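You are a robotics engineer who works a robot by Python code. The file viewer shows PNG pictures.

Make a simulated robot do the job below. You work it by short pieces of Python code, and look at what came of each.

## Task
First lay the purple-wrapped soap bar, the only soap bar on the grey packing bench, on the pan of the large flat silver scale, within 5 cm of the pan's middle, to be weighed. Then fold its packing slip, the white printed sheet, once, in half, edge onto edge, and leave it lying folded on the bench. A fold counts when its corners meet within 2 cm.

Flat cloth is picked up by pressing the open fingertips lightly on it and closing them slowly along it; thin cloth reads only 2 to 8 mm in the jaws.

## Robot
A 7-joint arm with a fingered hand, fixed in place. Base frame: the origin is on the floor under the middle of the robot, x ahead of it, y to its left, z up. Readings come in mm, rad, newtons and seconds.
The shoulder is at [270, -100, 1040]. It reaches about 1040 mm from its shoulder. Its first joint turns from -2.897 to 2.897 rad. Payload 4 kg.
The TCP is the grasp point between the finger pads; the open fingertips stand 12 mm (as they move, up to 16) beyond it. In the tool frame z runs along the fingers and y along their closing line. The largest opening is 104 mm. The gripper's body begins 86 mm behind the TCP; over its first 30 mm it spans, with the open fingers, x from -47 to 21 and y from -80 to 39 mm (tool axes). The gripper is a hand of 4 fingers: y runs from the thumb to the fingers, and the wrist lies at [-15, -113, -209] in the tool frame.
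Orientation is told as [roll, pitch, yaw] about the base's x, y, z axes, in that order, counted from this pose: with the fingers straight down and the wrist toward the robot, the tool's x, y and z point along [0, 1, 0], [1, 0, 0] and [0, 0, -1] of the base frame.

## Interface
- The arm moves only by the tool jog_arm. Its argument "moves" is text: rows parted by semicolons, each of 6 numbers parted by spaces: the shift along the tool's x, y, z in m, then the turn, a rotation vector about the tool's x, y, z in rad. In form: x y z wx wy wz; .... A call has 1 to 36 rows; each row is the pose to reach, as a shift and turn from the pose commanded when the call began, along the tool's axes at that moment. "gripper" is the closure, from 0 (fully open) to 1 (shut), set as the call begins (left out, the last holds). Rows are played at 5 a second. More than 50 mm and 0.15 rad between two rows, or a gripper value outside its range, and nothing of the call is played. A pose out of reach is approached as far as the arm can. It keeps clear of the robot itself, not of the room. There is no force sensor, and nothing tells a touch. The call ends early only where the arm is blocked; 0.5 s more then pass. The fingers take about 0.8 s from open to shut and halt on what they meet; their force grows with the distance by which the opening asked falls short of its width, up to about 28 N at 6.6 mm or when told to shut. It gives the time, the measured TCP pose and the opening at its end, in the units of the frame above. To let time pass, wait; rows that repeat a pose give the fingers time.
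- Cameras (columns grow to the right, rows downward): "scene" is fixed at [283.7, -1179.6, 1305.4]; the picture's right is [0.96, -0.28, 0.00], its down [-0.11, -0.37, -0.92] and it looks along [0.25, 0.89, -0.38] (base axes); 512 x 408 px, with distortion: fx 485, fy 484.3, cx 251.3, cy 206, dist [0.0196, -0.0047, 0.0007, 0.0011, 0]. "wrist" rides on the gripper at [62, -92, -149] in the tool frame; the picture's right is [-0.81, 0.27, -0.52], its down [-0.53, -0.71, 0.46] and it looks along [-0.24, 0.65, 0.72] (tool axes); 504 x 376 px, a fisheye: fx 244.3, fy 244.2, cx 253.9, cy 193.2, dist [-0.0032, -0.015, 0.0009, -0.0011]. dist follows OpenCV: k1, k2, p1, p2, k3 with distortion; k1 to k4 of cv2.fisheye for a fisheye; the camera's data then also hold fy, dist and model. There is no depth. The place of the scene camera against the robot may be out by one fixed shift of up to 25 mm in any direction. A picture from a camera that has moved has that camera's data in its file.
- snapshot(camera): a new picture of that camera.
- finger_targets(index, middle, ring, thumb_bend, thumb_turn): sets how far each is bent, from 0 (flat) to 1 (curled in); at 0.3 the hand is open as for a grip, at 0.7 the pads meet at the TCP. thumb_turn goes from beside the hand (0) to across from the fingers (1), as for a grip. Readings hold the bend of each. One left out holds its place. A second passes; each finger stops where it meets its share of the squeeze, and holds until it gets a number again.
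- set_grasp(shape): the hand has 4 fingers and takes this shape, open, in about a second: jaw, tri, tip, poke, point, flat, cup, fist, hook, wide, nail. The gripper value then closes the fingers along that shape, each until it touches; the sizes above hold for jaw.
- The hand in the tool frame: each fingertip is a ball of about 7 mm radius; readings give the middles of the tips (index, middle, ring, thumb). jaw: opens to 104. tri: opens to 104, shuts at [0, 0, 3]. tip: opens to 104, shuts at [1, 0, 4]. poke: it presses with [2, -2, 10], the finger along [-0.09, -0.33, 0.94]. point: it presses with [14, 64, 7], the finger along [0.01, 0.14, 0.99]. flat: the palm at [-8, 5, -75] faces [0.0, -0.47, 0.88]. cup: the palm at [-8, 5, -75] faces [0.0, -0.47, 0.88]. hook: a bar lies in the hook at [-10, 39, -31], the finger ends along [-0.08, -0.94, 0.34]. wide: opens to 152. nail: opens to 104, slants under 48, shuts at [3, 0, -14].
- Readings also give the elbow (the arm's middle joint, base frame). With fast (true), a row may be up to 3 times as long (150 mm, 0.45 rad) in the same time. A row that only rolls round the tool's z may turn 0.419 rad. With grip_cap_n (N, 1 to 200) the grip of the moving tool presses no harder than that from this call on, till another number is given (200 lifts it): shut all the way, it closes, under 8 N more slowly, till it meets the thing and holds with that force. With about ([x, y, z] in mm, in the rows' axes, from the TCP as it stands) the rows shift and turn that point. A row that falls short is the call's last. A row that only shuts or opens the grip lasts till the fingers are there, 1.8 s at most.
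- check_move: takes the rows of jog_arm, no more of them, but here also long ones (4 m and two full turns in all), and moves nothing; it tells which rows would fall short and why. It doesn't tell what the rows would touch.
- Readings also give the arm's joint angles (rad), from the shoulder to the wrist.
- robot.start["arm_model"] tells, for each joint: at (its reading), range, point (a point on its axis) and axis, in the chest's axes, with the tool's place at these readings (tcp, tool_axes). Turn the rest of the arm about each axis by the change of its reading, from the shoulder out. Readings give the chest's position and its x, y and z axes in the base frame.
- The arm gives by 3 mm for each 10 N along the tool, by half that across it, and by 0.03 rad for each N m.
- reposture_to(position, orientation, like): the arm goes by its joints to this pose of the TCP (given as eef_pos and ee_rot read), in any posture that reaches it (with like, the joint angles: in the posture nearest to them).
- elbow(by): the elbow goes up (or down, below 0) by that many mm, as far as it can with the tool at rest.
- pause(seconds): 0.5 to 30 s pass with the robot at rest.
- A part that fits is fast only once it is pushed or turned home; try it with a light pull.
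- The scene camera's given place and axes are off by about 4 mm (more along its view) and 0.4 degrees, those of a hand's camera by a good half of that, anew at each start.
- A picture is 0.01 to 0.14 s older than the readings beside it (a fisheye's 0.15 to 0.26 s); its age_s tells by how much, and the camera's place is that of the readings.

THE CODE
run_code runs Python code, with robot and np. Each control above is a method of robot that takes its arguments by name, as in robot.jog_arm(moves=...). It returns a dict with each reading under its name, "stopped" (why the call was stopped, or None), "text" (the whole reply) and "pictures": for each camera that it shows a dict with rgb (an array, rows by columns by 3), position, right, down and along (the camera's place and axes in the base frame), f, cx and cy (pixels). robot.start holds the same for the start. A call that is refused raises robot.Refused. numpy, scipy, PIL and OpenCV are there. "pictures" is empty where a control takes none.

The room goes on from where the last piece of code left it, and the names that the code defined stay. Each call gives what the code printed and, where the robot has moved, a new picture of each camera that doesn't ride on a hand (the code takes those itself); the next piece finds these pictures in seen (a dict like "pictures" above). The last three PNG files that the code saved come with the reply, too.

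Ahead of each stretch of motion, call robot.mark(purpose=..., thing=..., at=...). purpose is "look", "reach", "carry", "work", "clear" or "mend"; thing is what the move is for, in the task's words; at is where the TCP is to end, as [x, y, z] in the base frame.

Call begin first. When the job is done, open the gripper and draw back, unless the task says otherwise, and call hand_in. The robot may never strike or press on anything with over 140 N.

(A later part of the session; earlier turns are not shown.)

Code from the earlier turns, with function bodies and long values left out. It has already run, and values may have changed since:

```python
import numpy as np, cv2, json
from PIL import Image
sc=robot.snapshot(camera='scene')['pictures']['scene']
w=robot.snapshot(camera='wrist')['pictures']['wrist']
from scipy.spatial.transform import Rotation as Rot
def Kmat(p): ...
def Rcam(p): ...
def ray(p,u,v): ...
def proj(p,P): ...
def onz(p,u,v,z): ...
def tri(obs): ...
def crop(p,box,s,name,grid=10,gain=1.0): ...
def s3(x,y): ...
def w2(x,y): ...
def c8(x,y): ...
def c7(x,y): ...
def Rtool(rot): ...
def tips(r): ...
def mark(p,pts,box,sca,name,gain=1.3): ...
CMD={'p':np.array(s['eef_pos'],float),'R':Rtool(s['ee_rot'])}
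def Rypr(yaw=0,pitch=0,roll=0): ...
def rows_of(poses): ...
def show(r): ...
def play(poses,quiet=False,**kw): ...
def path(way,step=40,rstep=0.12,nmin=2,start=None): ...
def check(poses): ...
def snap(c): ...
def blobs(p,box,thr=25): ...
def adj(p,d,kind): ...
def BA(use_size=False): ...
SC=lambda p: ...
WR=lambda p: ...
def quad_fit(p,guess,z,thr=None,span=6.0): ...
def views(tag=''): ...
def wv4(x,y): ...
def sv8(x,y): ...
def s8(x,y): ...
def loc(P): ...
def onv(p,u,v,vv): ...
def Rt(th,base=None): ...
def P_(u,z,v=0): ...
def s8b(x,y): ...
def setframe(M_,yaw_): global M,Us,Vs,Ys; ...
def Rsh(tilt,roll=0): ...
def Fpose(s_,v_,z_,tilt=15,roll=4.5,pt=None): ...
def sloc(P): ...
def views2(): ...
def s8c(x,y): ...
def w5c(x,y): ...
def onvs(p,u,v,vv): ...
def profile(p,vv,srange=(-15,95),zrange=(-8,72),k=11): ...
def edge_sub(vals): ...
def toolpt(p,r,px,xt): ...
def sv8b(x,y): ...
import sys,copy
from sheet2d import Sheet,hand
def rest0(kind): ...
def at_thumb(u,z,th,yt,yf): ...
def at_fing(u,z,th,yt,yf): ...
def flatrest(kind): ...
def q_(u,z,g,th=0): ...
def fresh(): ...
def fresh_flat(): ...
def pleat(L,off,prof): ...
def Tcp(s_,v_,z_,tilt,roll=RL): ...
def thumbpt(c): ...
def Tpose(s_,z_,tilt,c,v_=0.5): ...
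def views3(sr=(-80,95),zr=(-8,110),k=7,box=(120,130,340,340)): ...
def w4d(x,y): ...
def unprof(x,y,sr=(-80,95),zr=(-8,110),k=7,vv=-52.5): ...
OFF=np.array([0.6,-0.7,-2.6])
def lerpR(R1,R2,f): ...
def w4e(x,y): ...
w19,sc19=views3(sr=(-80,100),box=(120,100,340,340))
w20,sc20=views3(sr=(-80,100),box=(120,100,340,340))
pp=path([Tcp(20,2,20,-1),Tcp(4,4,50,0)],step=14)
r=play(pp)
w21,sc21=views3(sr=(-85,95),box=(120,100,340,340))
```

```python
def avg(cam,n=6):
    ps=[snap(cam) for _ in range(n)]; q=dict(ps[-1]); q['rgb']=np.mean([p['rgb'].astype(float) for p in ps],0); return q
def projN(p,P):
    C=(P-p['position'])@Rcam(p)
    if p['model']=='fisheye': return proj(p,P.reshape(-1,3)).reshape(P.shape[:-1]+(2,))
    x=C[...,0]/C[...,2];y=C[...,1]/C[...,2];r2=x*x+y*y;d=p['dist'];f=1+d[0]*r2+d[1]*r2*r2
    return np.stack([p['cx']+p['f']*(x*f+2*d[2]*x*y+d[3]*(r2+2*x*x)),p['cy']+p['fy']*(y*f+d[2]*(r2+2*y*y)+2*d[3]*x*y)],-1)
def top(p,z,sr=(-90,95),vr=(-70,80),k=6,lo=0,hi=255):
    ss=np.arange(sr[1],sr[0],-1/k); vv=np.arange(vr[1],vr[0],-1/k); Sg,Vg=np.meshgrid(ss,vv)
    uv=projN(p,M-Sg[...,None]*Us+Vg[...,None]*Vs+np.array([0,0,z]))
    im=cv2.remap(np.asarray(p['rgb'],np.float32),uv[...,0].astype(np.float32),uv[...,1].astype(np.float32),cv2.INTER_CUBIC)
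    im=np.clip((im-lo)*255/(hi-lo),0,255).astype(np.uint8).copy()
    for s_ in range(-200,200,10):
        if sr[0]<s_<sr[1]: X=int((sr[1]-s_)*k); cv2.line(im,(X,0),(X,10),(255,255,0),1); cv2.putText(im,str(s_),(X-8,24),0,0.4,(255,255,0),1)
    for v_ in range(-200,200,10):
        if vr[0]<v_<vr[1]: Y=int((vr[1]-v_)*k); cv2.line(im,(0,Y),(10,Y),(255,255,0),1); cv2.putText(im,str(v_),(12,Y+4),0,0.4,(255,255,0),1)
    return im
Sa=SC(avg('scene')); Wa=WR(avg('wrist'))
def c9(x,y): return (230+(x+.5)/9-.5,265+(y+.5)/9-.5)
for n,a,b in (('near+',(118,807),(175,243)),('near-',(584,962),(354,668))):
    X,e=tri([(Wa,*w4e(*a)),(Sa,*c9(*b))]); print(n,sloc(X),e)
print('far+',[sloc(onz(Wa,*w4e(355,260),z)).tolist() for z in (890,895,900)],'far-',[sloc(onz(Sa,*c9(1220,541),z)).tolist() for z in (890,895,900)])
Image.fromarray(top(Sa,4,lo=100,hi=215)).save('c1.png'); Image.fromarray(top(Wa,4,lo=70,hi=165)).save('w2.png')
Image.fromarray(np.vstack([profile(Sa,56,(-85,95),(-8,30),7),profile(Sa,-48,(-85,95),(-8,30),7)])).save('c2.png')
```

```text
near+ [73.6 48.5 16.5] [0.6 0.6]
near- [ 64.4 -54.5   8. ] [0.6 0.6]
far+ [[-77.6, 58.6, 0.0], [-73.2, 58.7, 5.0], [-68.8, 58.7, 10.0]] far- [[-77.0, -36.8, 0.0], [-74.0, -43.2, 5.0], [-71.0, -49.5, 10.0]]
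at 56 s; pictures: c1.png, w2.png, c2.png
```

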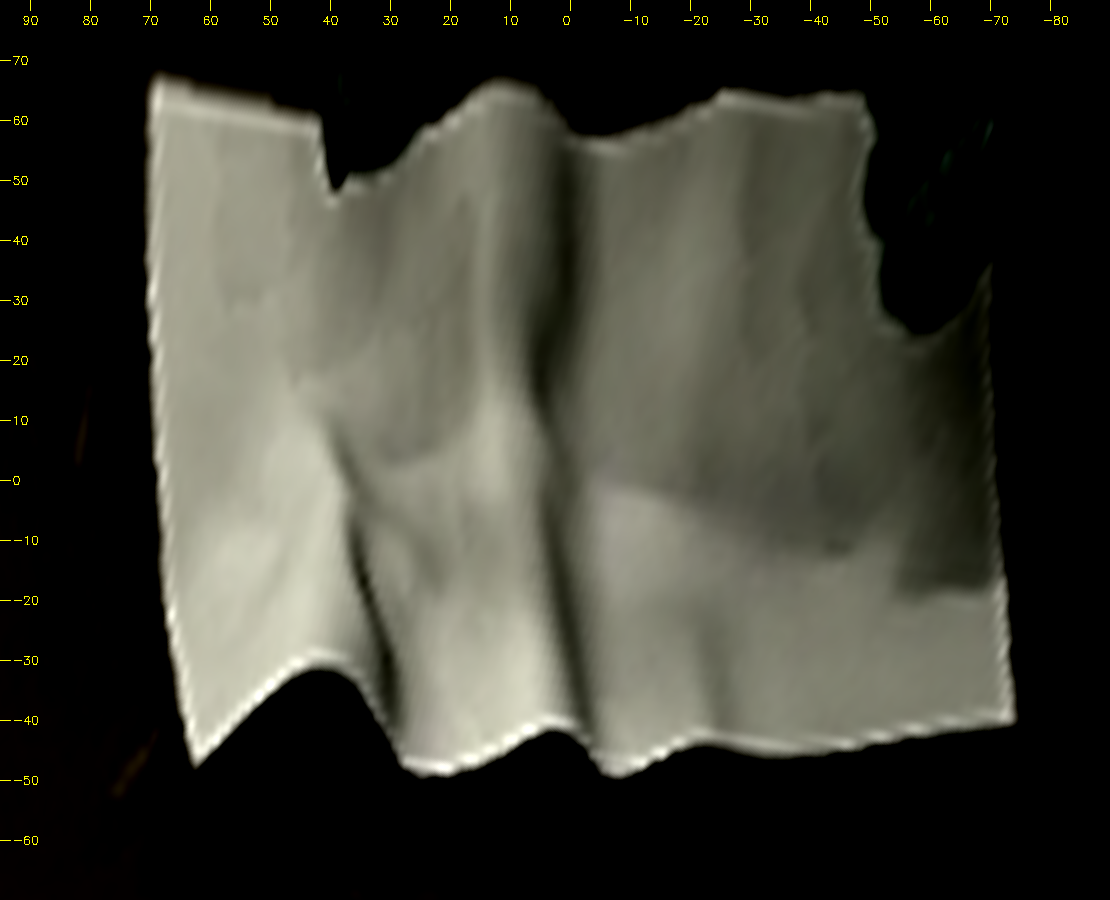

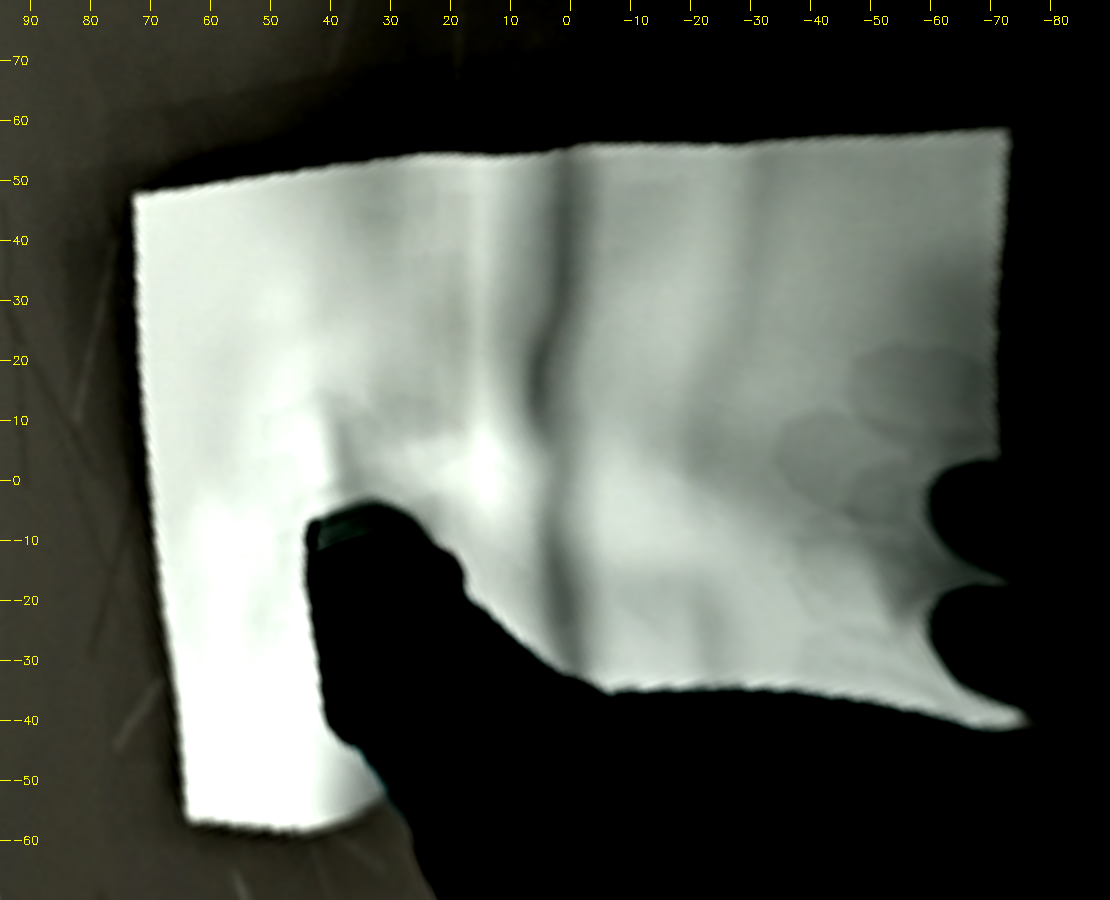

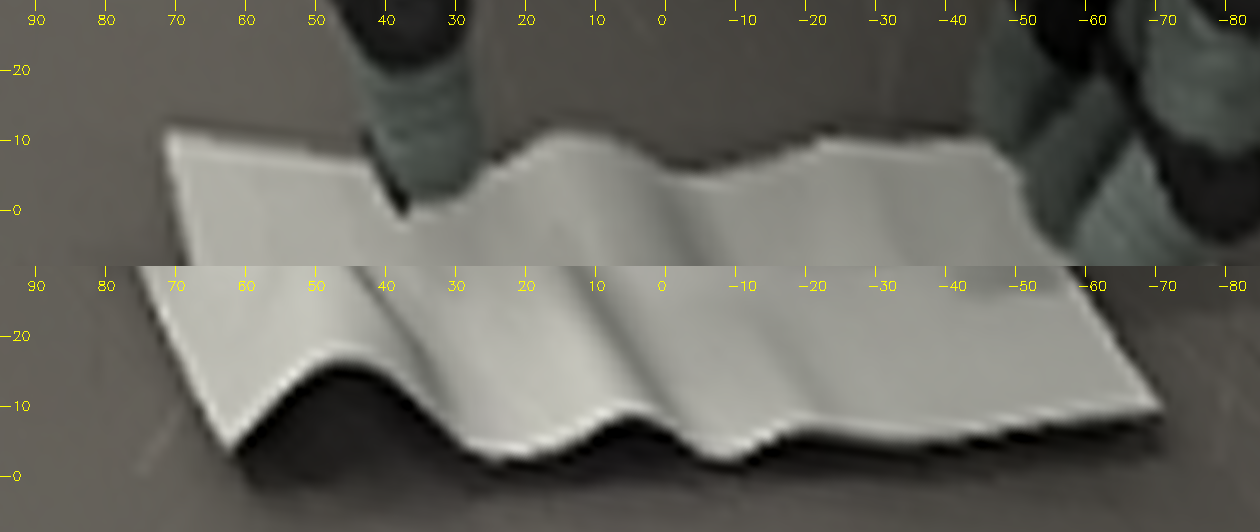

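```python
FT=np.array([-11.1,59.1,3.4])
pp=path([Fpose(10,-22,52,7,0.5),Fpose(43,-41,30,12,0),Fpose(44,-42,11,12,0)],step=22)+[Fpose(44,-42,7,12,0),Fpose(44,-42,3,12,0),Fpose(44,-42,-0.5,12,0),Fpose(44,-42,-0.5,12,0),Fpose(44,-42,-0.5,12,0)]
check(pp)
robot.mark(purpose='mend',thing='packing slip',at=[float(x) for x in pp[-1][0]])
r=play(pp,gripper=0.0,grip_cap_n=20)
print([sloc(t).tolist() for t in tips(r)], r['fingertips'])
w22,sc22=views3(sr=(-85,95),box=(120,80,340,320))
```

```text
every row is in reach
fingertips at the last pose, as now bent (base frame): [[454.0, -652.0, 892.0], [453.0, -669.0, 891.0], [452.0, -686.0, 895.0], [375.0, -649.0, 909.0]]
{'t': 58.8, 'eef_pos': [415.5, -655.2, 909.4], 'ee_rot': [-0.008, 0.185, -0.114], 'width': 96.8, 'bend': [0.31, 0.31, 0.3, 0.33, 0.97], 'stopped': None}
 tips [[471.1, -656.0, 895.8], [469.8, -672.3, 896.1], [470.1, -689.0, 897.5], [357.1, -648.3, 918.7]] 
 q [1.47, 0.581, 0.035, 1.763, 0.632, 0.778, -1.789] cmd [ 416.5 -654.7  902.5]
[[46.0, -26.8, 5.8], [45.5, -43.2, 6.1], [43.3, -59.8, 7.5], [160.1, -31.7, 28.7]] [[5.6, 56.9, 3.1], [-10.8, 57.4, 2.9], [-27.4, 59.3, 1.2], [0.2, -59.5, 1.7]]
at 59 s; pictures: scene, c1.png, w2.png
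```

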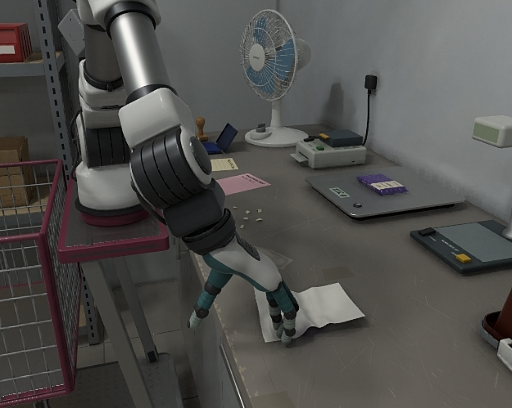

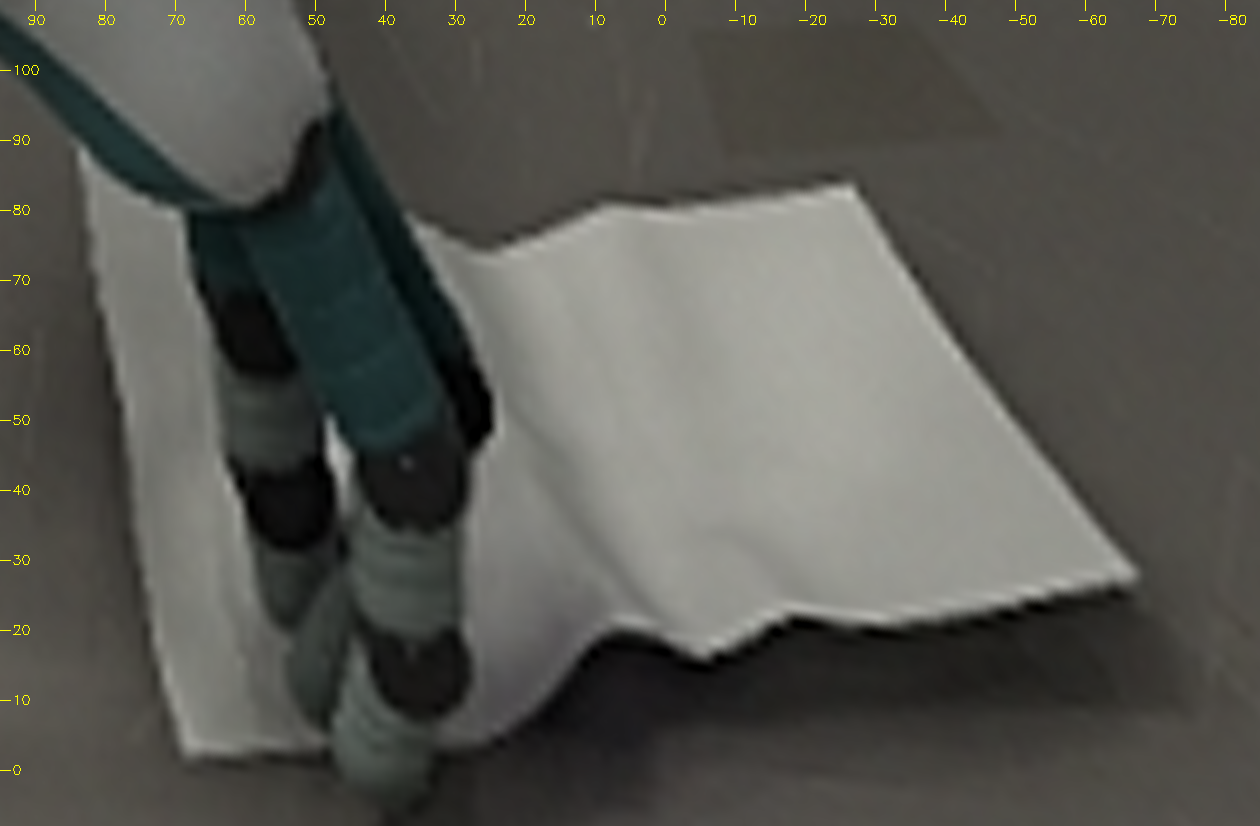

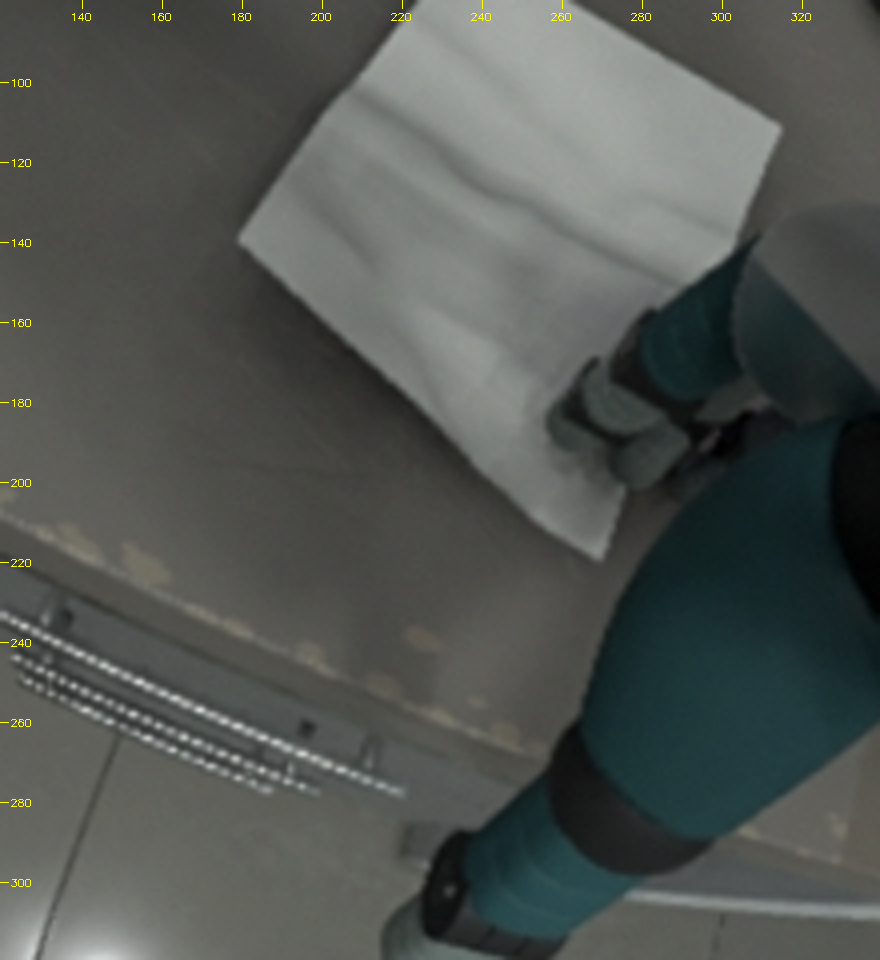

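```python
pp=path([Fpose(44,-42,22,12,0),Tcp(50,-14,62,6,0.5),Tcp(-40,4,55,0)],step=32)
robot.mark(purpose='reach',thing='packing slip',at=[float(x) for x in Tcp(-40,4,11,0)[0]])
r=play(pp)
print([sloc(t).tolist() for t in tips(r)], r['fingertips'])
w23=avg('wrist',4); sc23=avg('scene',4); Sa=SC(sc23); Wa=WR(w23)
Image.fromarray(profile(Sa,-52.5,(-85,95),(-8,110),7)).save('c1.png'); Image.fromarray(top(Wa,4,lo=50,hi=200)).save('w2.png'); Image.fromarray(top(Sa,4,lo=100,hi=225)).save('c2.png')
```

```text
{'t': 61.2, 'eef_pos': [559.3, -634.4, 941.8], 'ee_rot': [0.026, 0.0, -0.113], 'width': 103.2, 'bend': [0.31, 0.3, 0.3, 0.3, 0.97], 'stopped': None}
 tips [[616.5, -635.2, 938.8], [616.7, -652.3, 937.4], [615.1, -668.3, 939.9], [500.2, -627.4, 940.1]] 
 q [1.382, 0.571, 0.164, 1.744, 0.805, 0.733, -1.723] cmd [ 560.5 -635.5  942.4]
[[-96.2, 9.8, 48.8], [-98.3, -7.1, 47.4], [-98.5, -23.2, 49.9], [20.2, 4.8, 50.1]] [[5.6, 56.9, 3.1], [-11.4, 59.0, 4.1], [-27.4, 59.3, 1.2], [0.2, -59.5, 1.7]]
at 61 s; pictures: scene, c1.png, w2.png, c2.png
```

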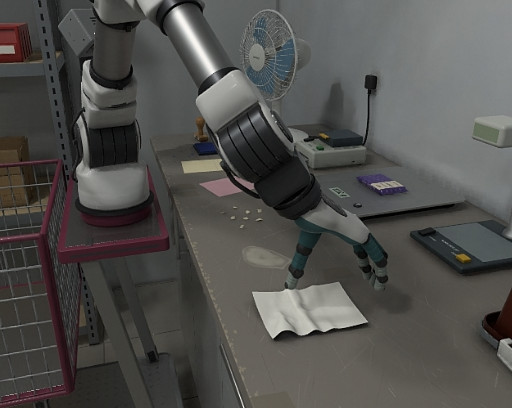

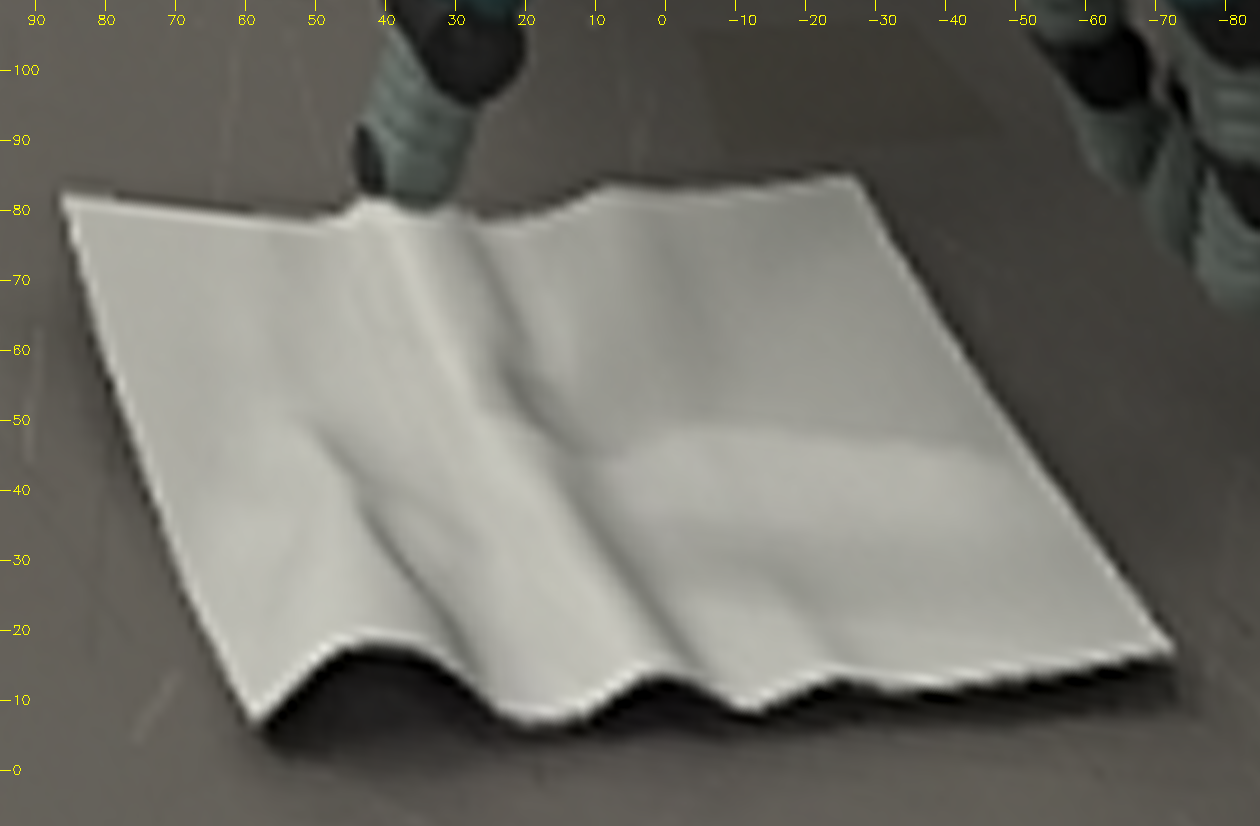

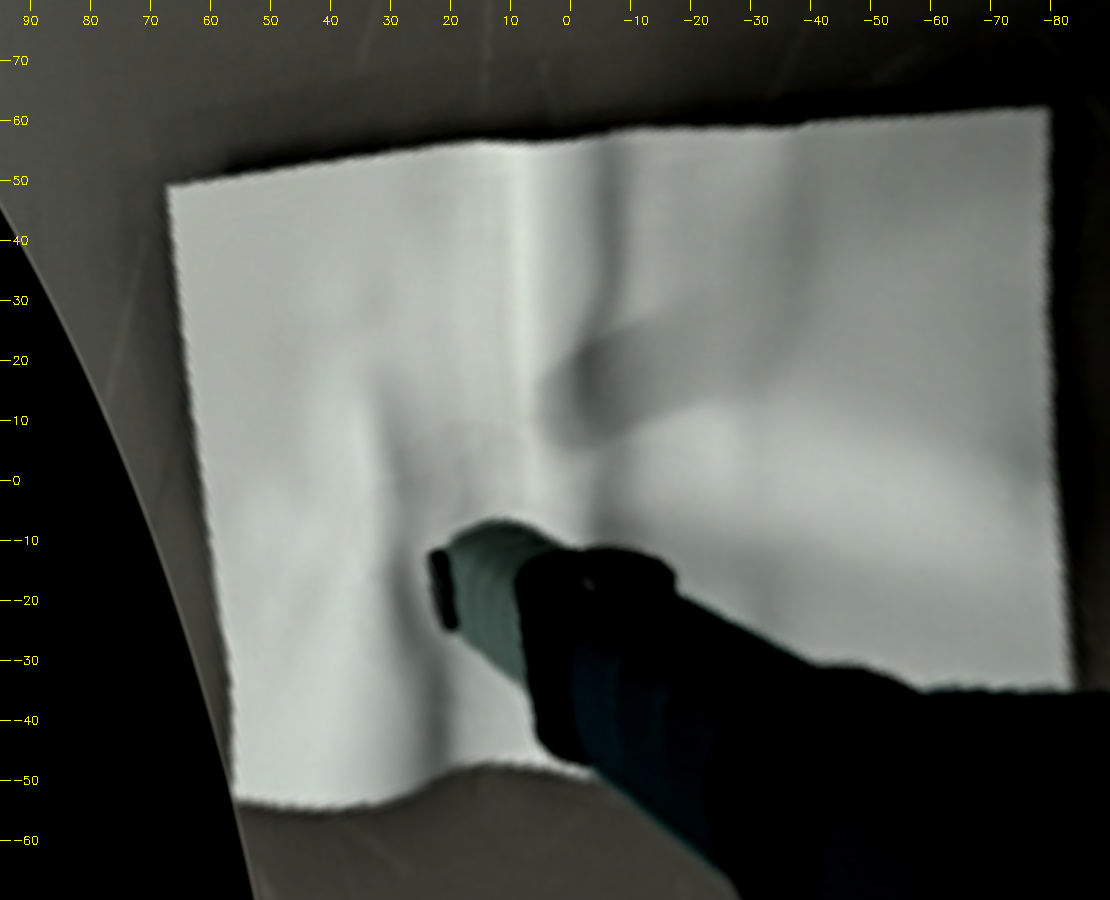

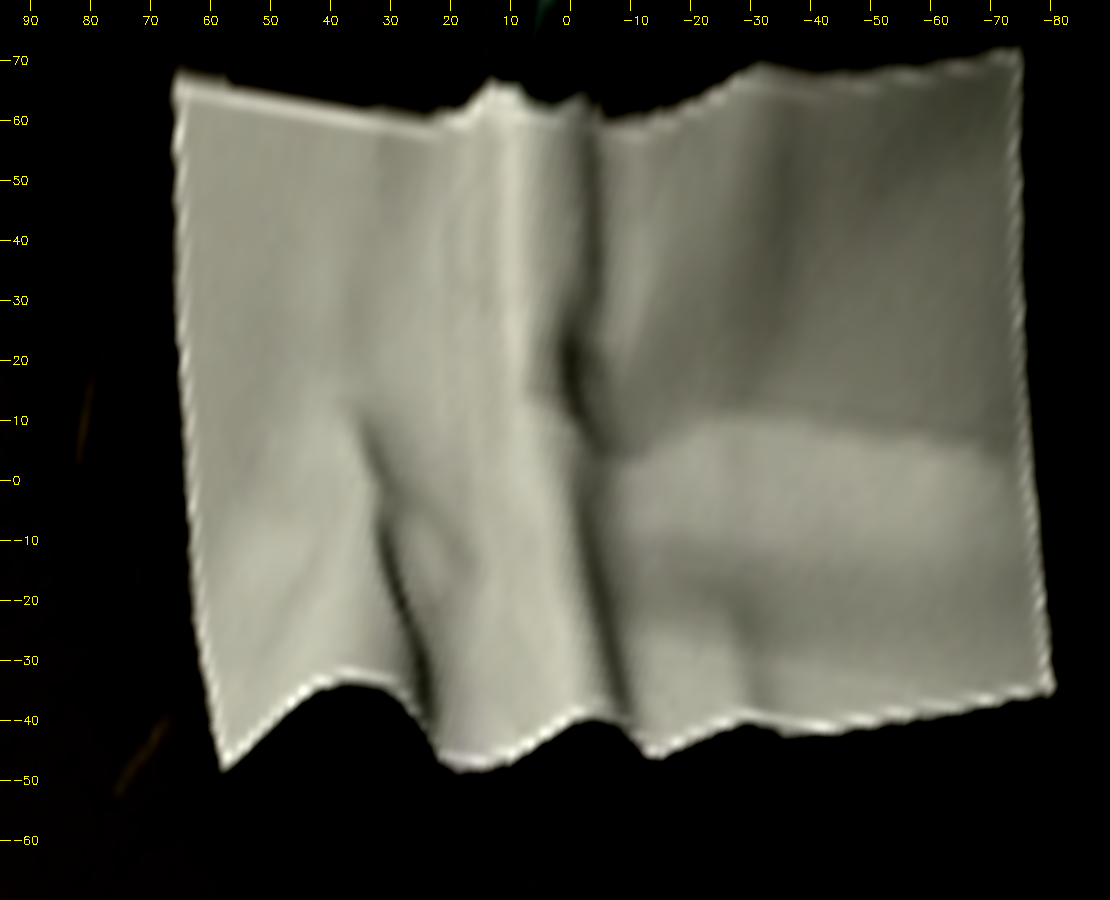

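```python
setframe(M+8*Us+4*Vs,-3.0)
PROF={'m':[0,-24,-20,-30,-5,35,25,10,-20,-38,50,0,-30,12,5,0,0,0,0],
      'p':[0,0,0,0,2,18,12,-24,-24,4,32,0,-6,-18,8,2,0,0,0],
      'c':[0,-6,-8,-12,0,26,16,-12,-26,-14,36,0,-16,-6,8,2,0,0,0]}
def fresh2(mut=(.5,.5,.5,.3,.7,.3),muf=(1.2,1.2,1.2,.8,1.6,1.6),y=(25,25,25,25,25,30)):
    K='mpcccc'; sh=Sheet([PROF[k] for k in K],y=y,mut=mut,muf=muf,head=[{'m':42,'p':-8,'c':8}[k] for k in K]); sh.x-=sh.x[:,10:11].real; return sh
def scoop(pin,tilt=-18,g0=50,end=-30):
    sh=fresh2(); sh.go(at_thumb(pin,40,-1.5,g0,g0),0.2,snaps=0); sh.go(at_thumb(pin,7.2,-1.5,g0,g0),0.5)
    g1=g0-7; sh.go(at_thumb(pin,7.2,-1.5,g1,g1),0.3); sh.go(at_thumb(pin,7.2,tilt,g1-4,g1-4),0.5)
    sh.go(at_thumb(pin,7.2,tilt*.7,30,30),0.4); sh.go(at_thumb(pin,7.2,-8,20,20),0.4); sh.go(at_thumb(pin,7.2,-8,7.2,7),0.5); sh.rep(3,15)
    sh.go(at_thumb(pin,7.2,end,7.2,7),0.4); sh.rep(3,15); return sh
sh=scoop(-14); sh.draw('c1.png',cols=4,u0=-85,u1=105,zt=90,k=1.9)
```

```text
[-30, -5, 35, 25, 10, -34, 27, 150, -29, -30, 12, 5] sum -28 gap 71.8 h 34.5
[0, 2, 18, 12, -3, -24, 112, 98, -103, -1, -34, 8] sum 91 gap 82.8 h 57.9
[-12, 0, 26, 16, -12, -26, -14, 148, -14, -38, -6, 8] sum 64 gap 56.9 h 54.9
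[-12, 0, 26, 16, -12, -26, -14, 149, -20, -16, -6, 8] sum 80 gap 57.0 h 55.6
[-12, 0, 26, 16, -12, -26, -14, 36, 0, 11, -6, 149] sum 155 gap 66.2 h 22.5
[-12, 0, 26, 16, -12, -26, -14, 36, 0, -16, 64, 121] sum 171 gap 61.8 h 22.4
[-30, -5, 35, 25, 10, -34, 37, 150, -35, -30, 12, 5] sum -23 gap 72.3 h 38.7
[0, 2, 18, 12, -3, -24, 112, 98, -103, -1, -34, 8] sum 91 gap 68.9 h 62.7
[-12, 0, 26, 16, -12, -26, 3, 148, -25, -38, -6, 8] sum 70 gap 48.5 h 53.2
[-12, 0, 26, 16, -12, -26, -14, 149, -21, -16, -6, 8] sum 80 gap 45.1 h 51.1
[-12, 0, 26, 16, -12, -26, -14, 36, 0, 12, -6, 149] sum 155 gap 66.4 h 22.6
[-12, 0, 26, 16, -12, -26, -14, 36, 0, -16, 64, 121] sum 171 gap 62.2 h 22.9
at 61 s; pictures: c1.png
```

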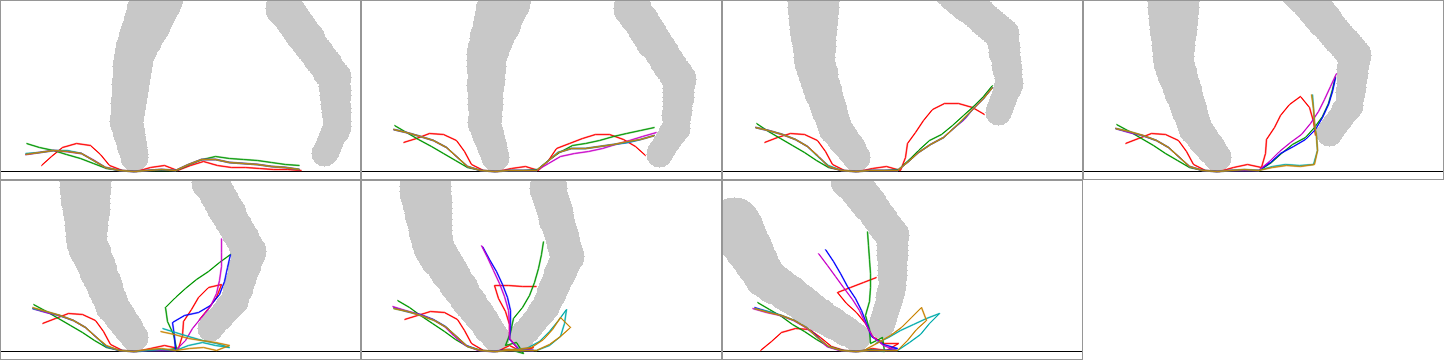

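```python
def edgeop(line,d=10,D=24,gap=0.3):
    sh=fresh2(); g=D/2
    u=line+d; sh.go(at_fing(u,40,15,g,g),0.2,snaps=0); sh.go(at_fing(u,6.9,15,g,g),0.5,snaps=0)
    sh.go(at_fing(u-10,6.9,15,g,g),0.3); sh.ue=line-10; sh.go(sh.q,0.2,snaps=0)
    th=-np.degrees(np.arccos((d+7.7+gap)/D))+2
    for t in (0,th/2,th): sh.go(at_fing(u-10,6.9,t,g,g),0.35)
    sh.rep(3,15)
    for t in (th/2,0,15): sh.go(at_fing(u-10,6.9,t,g,g),0.25,snaps=int(t==15))
    sh.go(at_fing(u+5,6.9,15,g,g),0.3); sh.go(at_fing(u+25,6.9,15,g,g),0.3); sh.go(at_fing(u+85,6.9,15,g,g),0.6)
    sh.go(at_fing(u+85,70,15,g,g),0.5,snaps=0); sh.go(sh.q,0.5); sh.rep(3,15); print(); return sh
E1=edgeop(6.5); E1.draw('c1.png',cols=3,u0=-90,u1=160,zt=60,zb=70,k=1.9)
print('cart',tri([(SC(sc),*s3(128,705)),(WR(w),*w2(30,415))]),tri([(SC(sc),*s3(185,765)),(WR(w),*w2(72,420))]),tri([(SC(sc),*s3(497,715)),(WR(w),*w2(217,250))]))
crop(w22,(90,195,330,330),6,'w2.png',gain=1.8)
crop(sc23,(180,250,290,408),7,'c2.png',gain=1.6)
```

```text
[-30, -5, 35, 25, 10, -20, -38, -46, 0, -30, 12, 5] sum -126 gap 114.7 h 8.5
[0, 2, 18, 12, -24, -24, 4, -50, 0, -6, -18, 8] sum -76 gap 108.8 h 1.2
[-12, 0, 26, 16, -12, -26, -14, -51, 0, -16, -6, 8] sum -99 gap 112.8 h 5.1
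[-12, 0, 26, 16, -12, -26, -14, -52, 0, -16, -6, 8] sum -100 gap 113.1 h 5.1
[-12, 0, 26, 16, -12, -26, -14, -49, 0, -16, -6, 8] sum -97 gap 112.7 h 5.1
[-12, 0, 26, 16, -12, -26, -14, -45, 0, -16, -6, 8] sum -93 gap 113.2 h 5.0
[-30, -5, 35, 25, 10, -20, -38, -35, 5, -26, 12, 5] sum -106 gap 129.0 h 26.0
[0, 2, 18, 12, -24, -24, 4, -46, 0, -6, -18, 8] sum -71 gap 135.4 h 26.3
[-12, 0, 26, 16, -12, -26, -14, -42, 3, -16, -6, 8] sum -87 gap 133.8 h 27.8
[-12, 0, 26, 16, -12, -26, -14, -47, 7, -16, -6, 8] sum -88 gap 131.4 h 30.5
[-12, 0, 26, 16, -12, -26, -14, -37, 1, -16, -6, 8] sum -84 gap 136.0 h 24.9
[-12, 0, 26, 16, -12, -26, -14, -46, 0, -16, -6, 8] sum -94 gap 129.0 h 33.0

cart (array([ 127.8, -249.1,  891.4]), array([0.7, 0.7])) (array([ 155.7, -258.8,  847.5]), array([1.8, 1.8])) (array([ 362.7, -257.8,  856.6]), array([1.4, 1.4]))
at 61 s; pictures: c1.png, w2.png, c2.png
```

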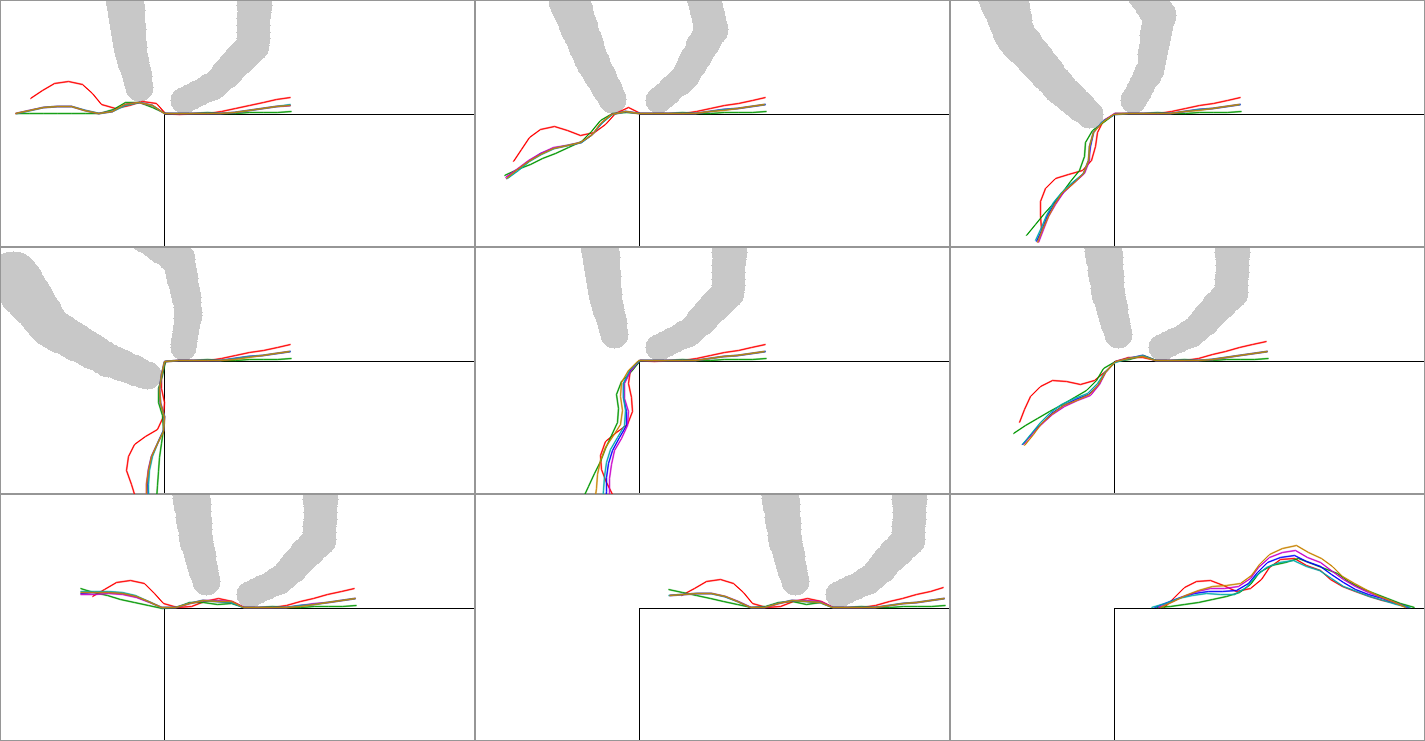

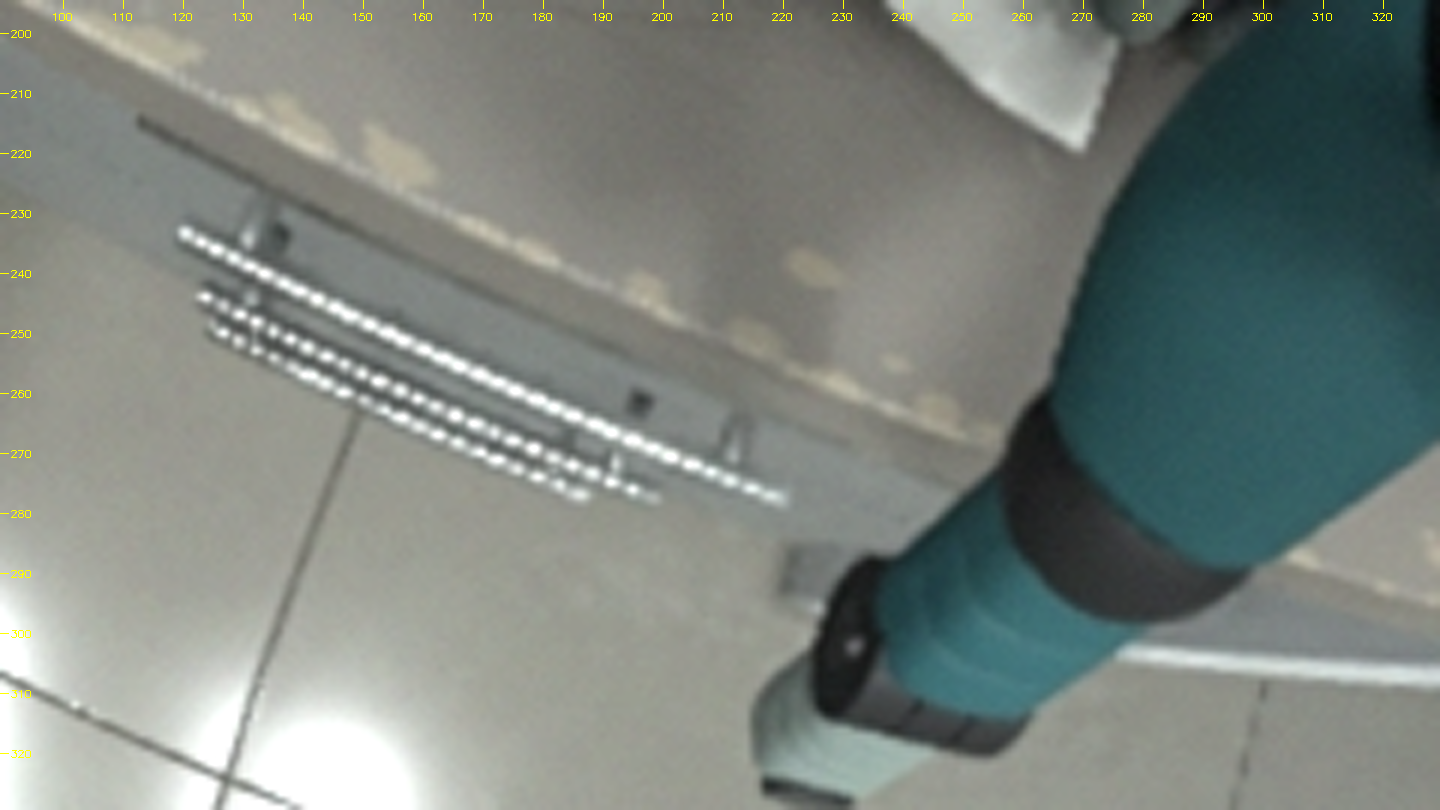

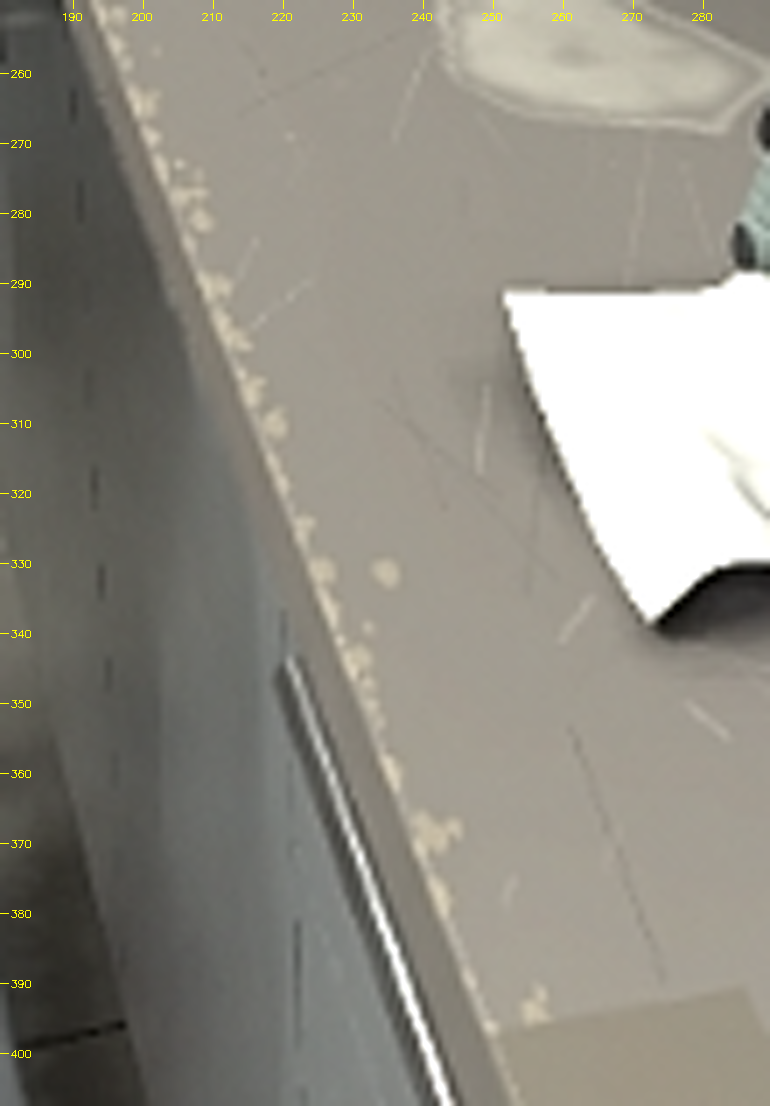

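```python
def from_rest(R,y=(25,25,25,25,25,30),mut=(.5,.5,.5,.3,.7,.3),muf=(1.2,1.2,1.2,.8,1.6,1.6)):
    sh=Sheet(R,y=y,mut=mut,muf=muf,head=[0]*len(R))
    ch=sh.x[:,-1:]-sh.x[:,:1]; sh.x=(sh.x-sh.x[:,:1])*(ch.conj()/abs(ch)); sh.x+=1j*(0.3-sh.x.imag.min(1,keepdims=True)); sh.x-=sh.x[:,10:11].real
    sh.go([0,200,0,50,50],0.5,snaps=0); sh.x-=sh.x[:,10:11].real; return sh
def closure(sh):
    R=np.degrees(sh.rest); out=[]
    for r in R:
        a=np.radians(np.r_[0,np.cumsum(r)]); x=np.r_[0,np.cumsum(7.4*np.exp(1j*a))]; k=int(np.argmin(r))+1; b=(x[0]+x[-1])/2-x[k]; dd=(x[0]-x[-1])*b.conj()/abs(b)
        out.append('c%d open %.0f'%(k*7.4,-dd.imag))
    print(out)
T0=from_rest(np.degrees(E1.rest)); print(T0.x[:,[0,6,10,14,20]].round(0))
out=[]; RES={}
for L,z0,off in ((27,17,0),(34,12,0),(42,10.2,0)):
    sh=copy.deepcopy(T0); sh.go(q_(off,50,L),0.1,snaps=0); sh.go(q_(off,z0,L),0.4)
    sh.go(q_(off,z0+1,L*.8),0.35); sh.go(q_(off,z0+L*.3,L*.58),0.35); sh.go(q_(off,z0+L*.7,L*.38),0.35); sh.go(q_(off,z0+L*1.0,7.2),0.35)
    print(L); sh.rep(3,17); closure(sh); RES[L]=sh; out+=sh.frames
sh.draw('c1.png',cols=5,frames=out,u0=-80,u1=80,zt=90,k=1.85)
```

```text
[[-56. +0.j -22.+16.j   0.+35.j  25.+23.j  63. +0.j]
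 [-64. +0.j -22.+15.j   0.+33.j  27.+25.j  63. +0.j]
 [-61. +0.j -21.+18.j   0.+38.j  26.+27.j  61. +0.j]
 [-63. +0.j -22.+16.j   0.+35.j  26.+24.j  63. +0.j]
 [-60. +0.j -21.+21.j   0.+40.j  26.+29.j  59. +0.j]
 [-61. +0.j -21.+18.j   0.+38.j  25.+27.j  61. +0.j]]
27
[-30, -5, 35, 25, 10, -15, -38, -139, 5, -17, 12, 5, 0, 0] sum -195 gap 70.6 h 53.4
[0, 2, 18, 12, -24, 9, -127, -70, 10, -3, -18, 8, 2, 0] sum -182 gap 77.4 h 50.6
[-12, 0, 26, 16, -12, -6, -57, -123, 11, -10, -6, 8, 2, 0] sum -178 gap 74.9 h 50.3
[-12, 0, 26, 16, -12, -26, -14, -47, 7, -16, -6, 8, 2, 0] sum -88 gap 132.2 h 29.7
[-12, 0, 26, 16, -12, -11, -30, -134, 1, -11, -6, 8, 2, 0] sum -178 gap 72.9 h 53.1
[-12, 0, 26, 16, -12, -13, -39, -124, 0, -16, -6, 8, 2, 0] sum -183 gap 72.2 h 51.7
['c81 open 19', 'c74 open -3', 'c81 open 13', 'c81 open 111', 'c81 open 13', 'c81 open 9']
34
[-30, -5, 35, 25, 10, -15, -38, -136, 5, -18, 12, 5, 0, 0] sum -195 gap 64.4 h 57.7
[0, 2, 18, 12, -2, -24, -33, -116, 0, -6, -14, 8, 2, 0] sum -153 gap 48.4 h 62.7
[-12, 0, 26, 16, -12, -26, -14, -130, 3, -16, -6, 8, 2, 0] sum -176 gap 48.8 h 63.6
[-12, 0, 26, 16, -12, -26, -14, -129, 7, -14, -6, 8, 2, 0] sum -168 gap 50.1 h 62.9
[-12, 0, 26, 16, -12, -26, -14, -135, 1, -16, -6, 8, 2, 0] sum -182 gap 44.8 h 65.5
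[-12, 0, 26, 16, -12, -26, -14, -127, 0, -16, -6, 8, 2, 0] sum -175 gap 46.5 h 65.0
['c81 open 20', 'c81 open 28', 'c81 open 18', 'c81 open 27', 'c81 open 11', 'c81 open 20']
42
[-30, -5, 35, 25, 10, -12, -38, -136, 5, -20, 12, 5, 0, 0] sum -187 gap 48.4 h 63.6
[0, 2, 18, 12, -24, -24, -13, -89, 0, -6, -18, 8, 2, 0] sum -132 gap 11.2 h 79.0
[-12, 0, 26, 16, -12, -26, -14, -102, 2, -16, -6, 8, 2, 0] sum -147 gap 19.2 h 78.2
[-12, 0, 26, 16, -3, -26, -16, -122, 7, -16, -6, 8, 2, 0] sum -157 gap 33.9 h 70.0
[-12, 0, 26, 16, -12, -26, -14, -84, 1, -16, -6, 8, 2, 0] sum -132 gap 11.9 h 81.2
[-12, 0, 26, 16, -12, -26, -14, -59, -38, -16, -6, 8, 2, 0] sum -145 gap 22.5 h 75.5
['c81 open 24', 'c81 open 60', 'c81 open 53', 'c81 open 39', 'c81 open 71', 'c81 open 60']
at 61 s; pictures: c1.png
```

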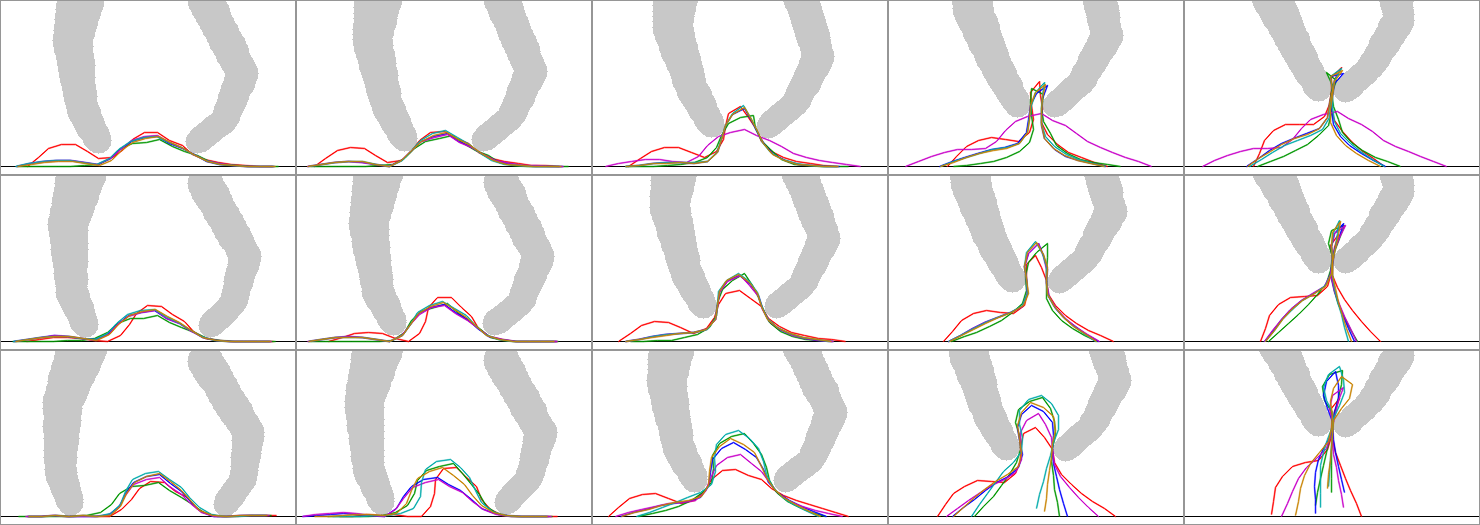

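```python
YF=12.
def edge2(l1,l2=6.5,d=10,depth1=10,gap1=0.5):
    sh=fresh2(); u=l2+d; d1=u-l1; D1=np.hypot(d1+7.7+gap1,7+depth1); th1=-np.degrees(np.arctan2(7+depth1,d1+7.7+gap1))+1.5; yt=D1-YF
    sh.go(at_fing(u,40,15,yt,YF),0.2,snaps=0); sh.go(at_fing(u,6.9,15,yt,YF),0.5,snaps=0)
    sh.ue=l1; sh.go(sh.q,0.2,snaps=0)
    for t in (0,th1/2,th1): sh.go(at_fing(u,6.9,t,yt,YF),0.35,snaps=int(t==th1))
    sh.rep(3,15); sh.go(at_fing(u,6.9,12,yt,YF),0.4); u2=l1+d
    sh.go(at_fing(u,6.9,12,12,YF),0.2,snaps=0); sh.go(at_fing(u2,6.9,12,12,YF),0.5)
    th=-np.degrees(np.arccos((d+8)/24))+2
    for t in (0,th/2,th): sh.go(at_fing(u2,6.9,t,12,YF),0.3,snaps=int(t==th))
    for t in (th/2,15): sh.go(at_fing(u2,6.9,t,12,YF),0.25,snaps=0)
    sh.go(at_fing(u2+20,6.9,15,12,YF),0.35); sh.go(at_fing(u2+45,6.9,15,12,YF),0.35); sh.go(at_fing(u2+100,6.9,15,12,YF),0.6)
    sh.go(at_fing(u2+100,70,15,12,YF),0.5,snaps=0); sh.go(sh.q,0.4); sh.rep(3,15); print(); return sh
E2=edge2(-25); E2.draw('c1.png',cols=4,u0=-90,u1=130,zt=60,zb=70,k=1.7)
```

```text
[-30, -5, -7, -24, 10, -20, -38, 50, 0, -29, 12, 5] sum -120 gap 112.9 h 9.0
[0, 2, -16, -7, -24, -24, 4, 32, 0, -6, -18, 8] sum -47 gap 110.4 h 4.9
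[-12, 0, -4, -16, -12, -26, -14, 36, 0, -16, -6, 8] sum -74 gap 111.3 h 5.2
[-12, 0, -6, -15, -12, -26, -14, 36, 0, -16, -6, 8] sum -75 gap 111.3 h 5.2
[-12, 0, -1, -18, -12, -26, -14, 36, 0, -16, -6, 8] sum -73 gap 111.4 h 5.1
[-12, 0, 12, -21, -12, -26, -14, 36, 0, -16, -6, 8] sum -63 gap 111.6 h 5.0
[-30, -5, -13, -24, 10, -20, -34, -37, 12, -27, 12, 5] sum -195 gap 70.9 h 50.1
[0, 2, -22, -7, 24, -149, 122, -59, 5, -6, -18, 8] sum -98 gap 121.8 h 33.5
[-12, 0, -10, -16, -12, -26, -14, -42, 4, -16, -6, 8] sum -155 gap 102.4 h 49.1
[-12, 0, -12, -15, -12, -26, -14, -48, 8, -16, -6, 8] sum -157 gap 91.0 h 53.2
[-12, 0, -8, -18, -12, -26, -30, -37, 18, -16, -6, 8] sum -151 gap 108.7 h 46.6
[-12, 0, 5, -21, -12, -26, -44, -41, 9, -16, -6, 8] sum -168 gap 73.9 h 60.8
at 61 s; pictures: c1.png
```

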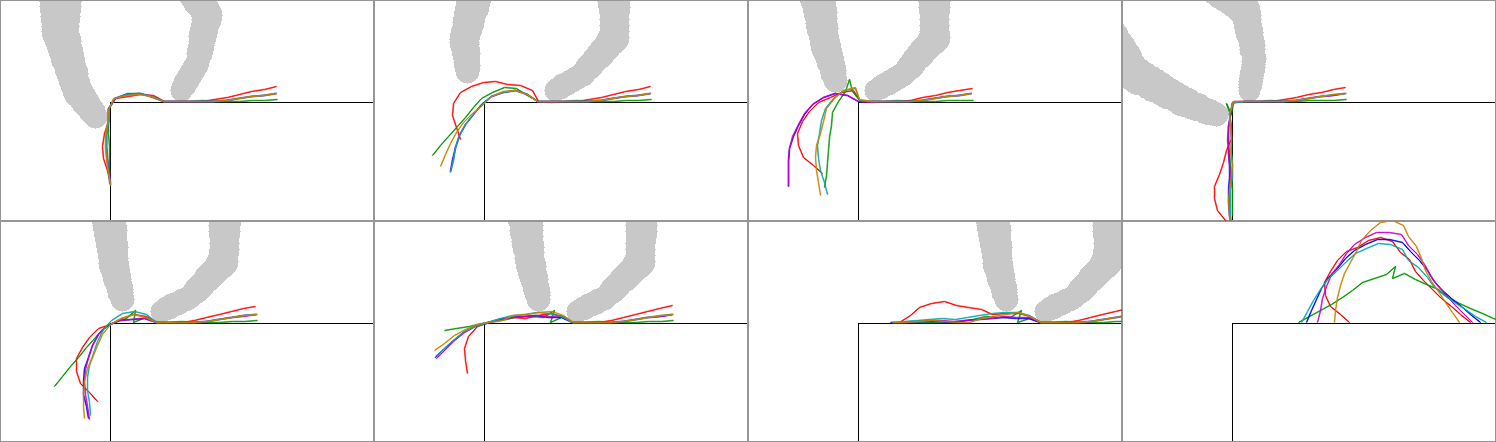

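```python
W22=WR(w22)
def c6(x,y): return (90+(x+.5)/6-.5,195+(y+.5)/6-.5)
print([onz(W22,*c6(*q),890).round(1).tolist() for q in [(130,58),(370,180),(600,290),(700,331),(900,416)]])
def c7b(x,y): return (180+(x+.5)/7-.5,250+(y+.5)/7-.5)
print([onz(Sa,*c7b(*q),890).round(1).tolist() for q in [(190,265),(280,487),(375,735),(450,930)]])
print('edge by two views',tri([(W22,*c6(700,331)),(Sa,*c7b(310,560))]))
setframe(M+3.5*Us,-5.3); print(M)
Image.fromarray(np.vstack([profile(Sa,55,(-85,95),(-8,30),7),profile(Sa,-50,(-85,95),(-8,30),7)])).save('c2.png')
Image.fromarray(top(Wa,4,lo=50,hi=200)).save('w2.png')
def Base(x,y,z,tilt,pt,yaw=0,roll=1.5):
    R=Rot.from_euler('x',roll,degrees=True).as_matrix()@Rot.from_euler('y',tilt,degrees=True).as_matrix()@Rypr(yaw); return (np.array([x,y,z],float)-R@pt+OFF,R)
FP=np.array([-2.5,12,3.8])
check([Base(440,-630,897,15,FP),Base(440,-630,897,-22,FP),Base(408,-630,897,20,FP),Base(408,-630,897,-43,FP)])
```

```text
[[398.8, -550.7, 890.0], [399.2, -584.8, 890.0], [399.0, -616.8, 890.0], [399.4, -630.8, 890.0], [399.3, -660.6, 890.0]]
[[398.2, -523.2, 890.0], [399.7, -610.5, 890.0], [400.0, -689.0, 890.0], [400.3, -740.3, 890.0]]
edge by two views (array([ 400.6, -631.6,  886.9]), array([0.4, 0.4]))
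[ 531.63484451 -631.48271833  890.        ]
every row is in reach
fingertips at the last pose, as now bent (base frame): [[440.0, -622.0, 927.0], [442.0, -639.0, 927.0], [440.0, -656.0, 929.0], [354.0, -626.0, 849.0]]
at 61 s; pictures: scene, c2.png, w2.png
```

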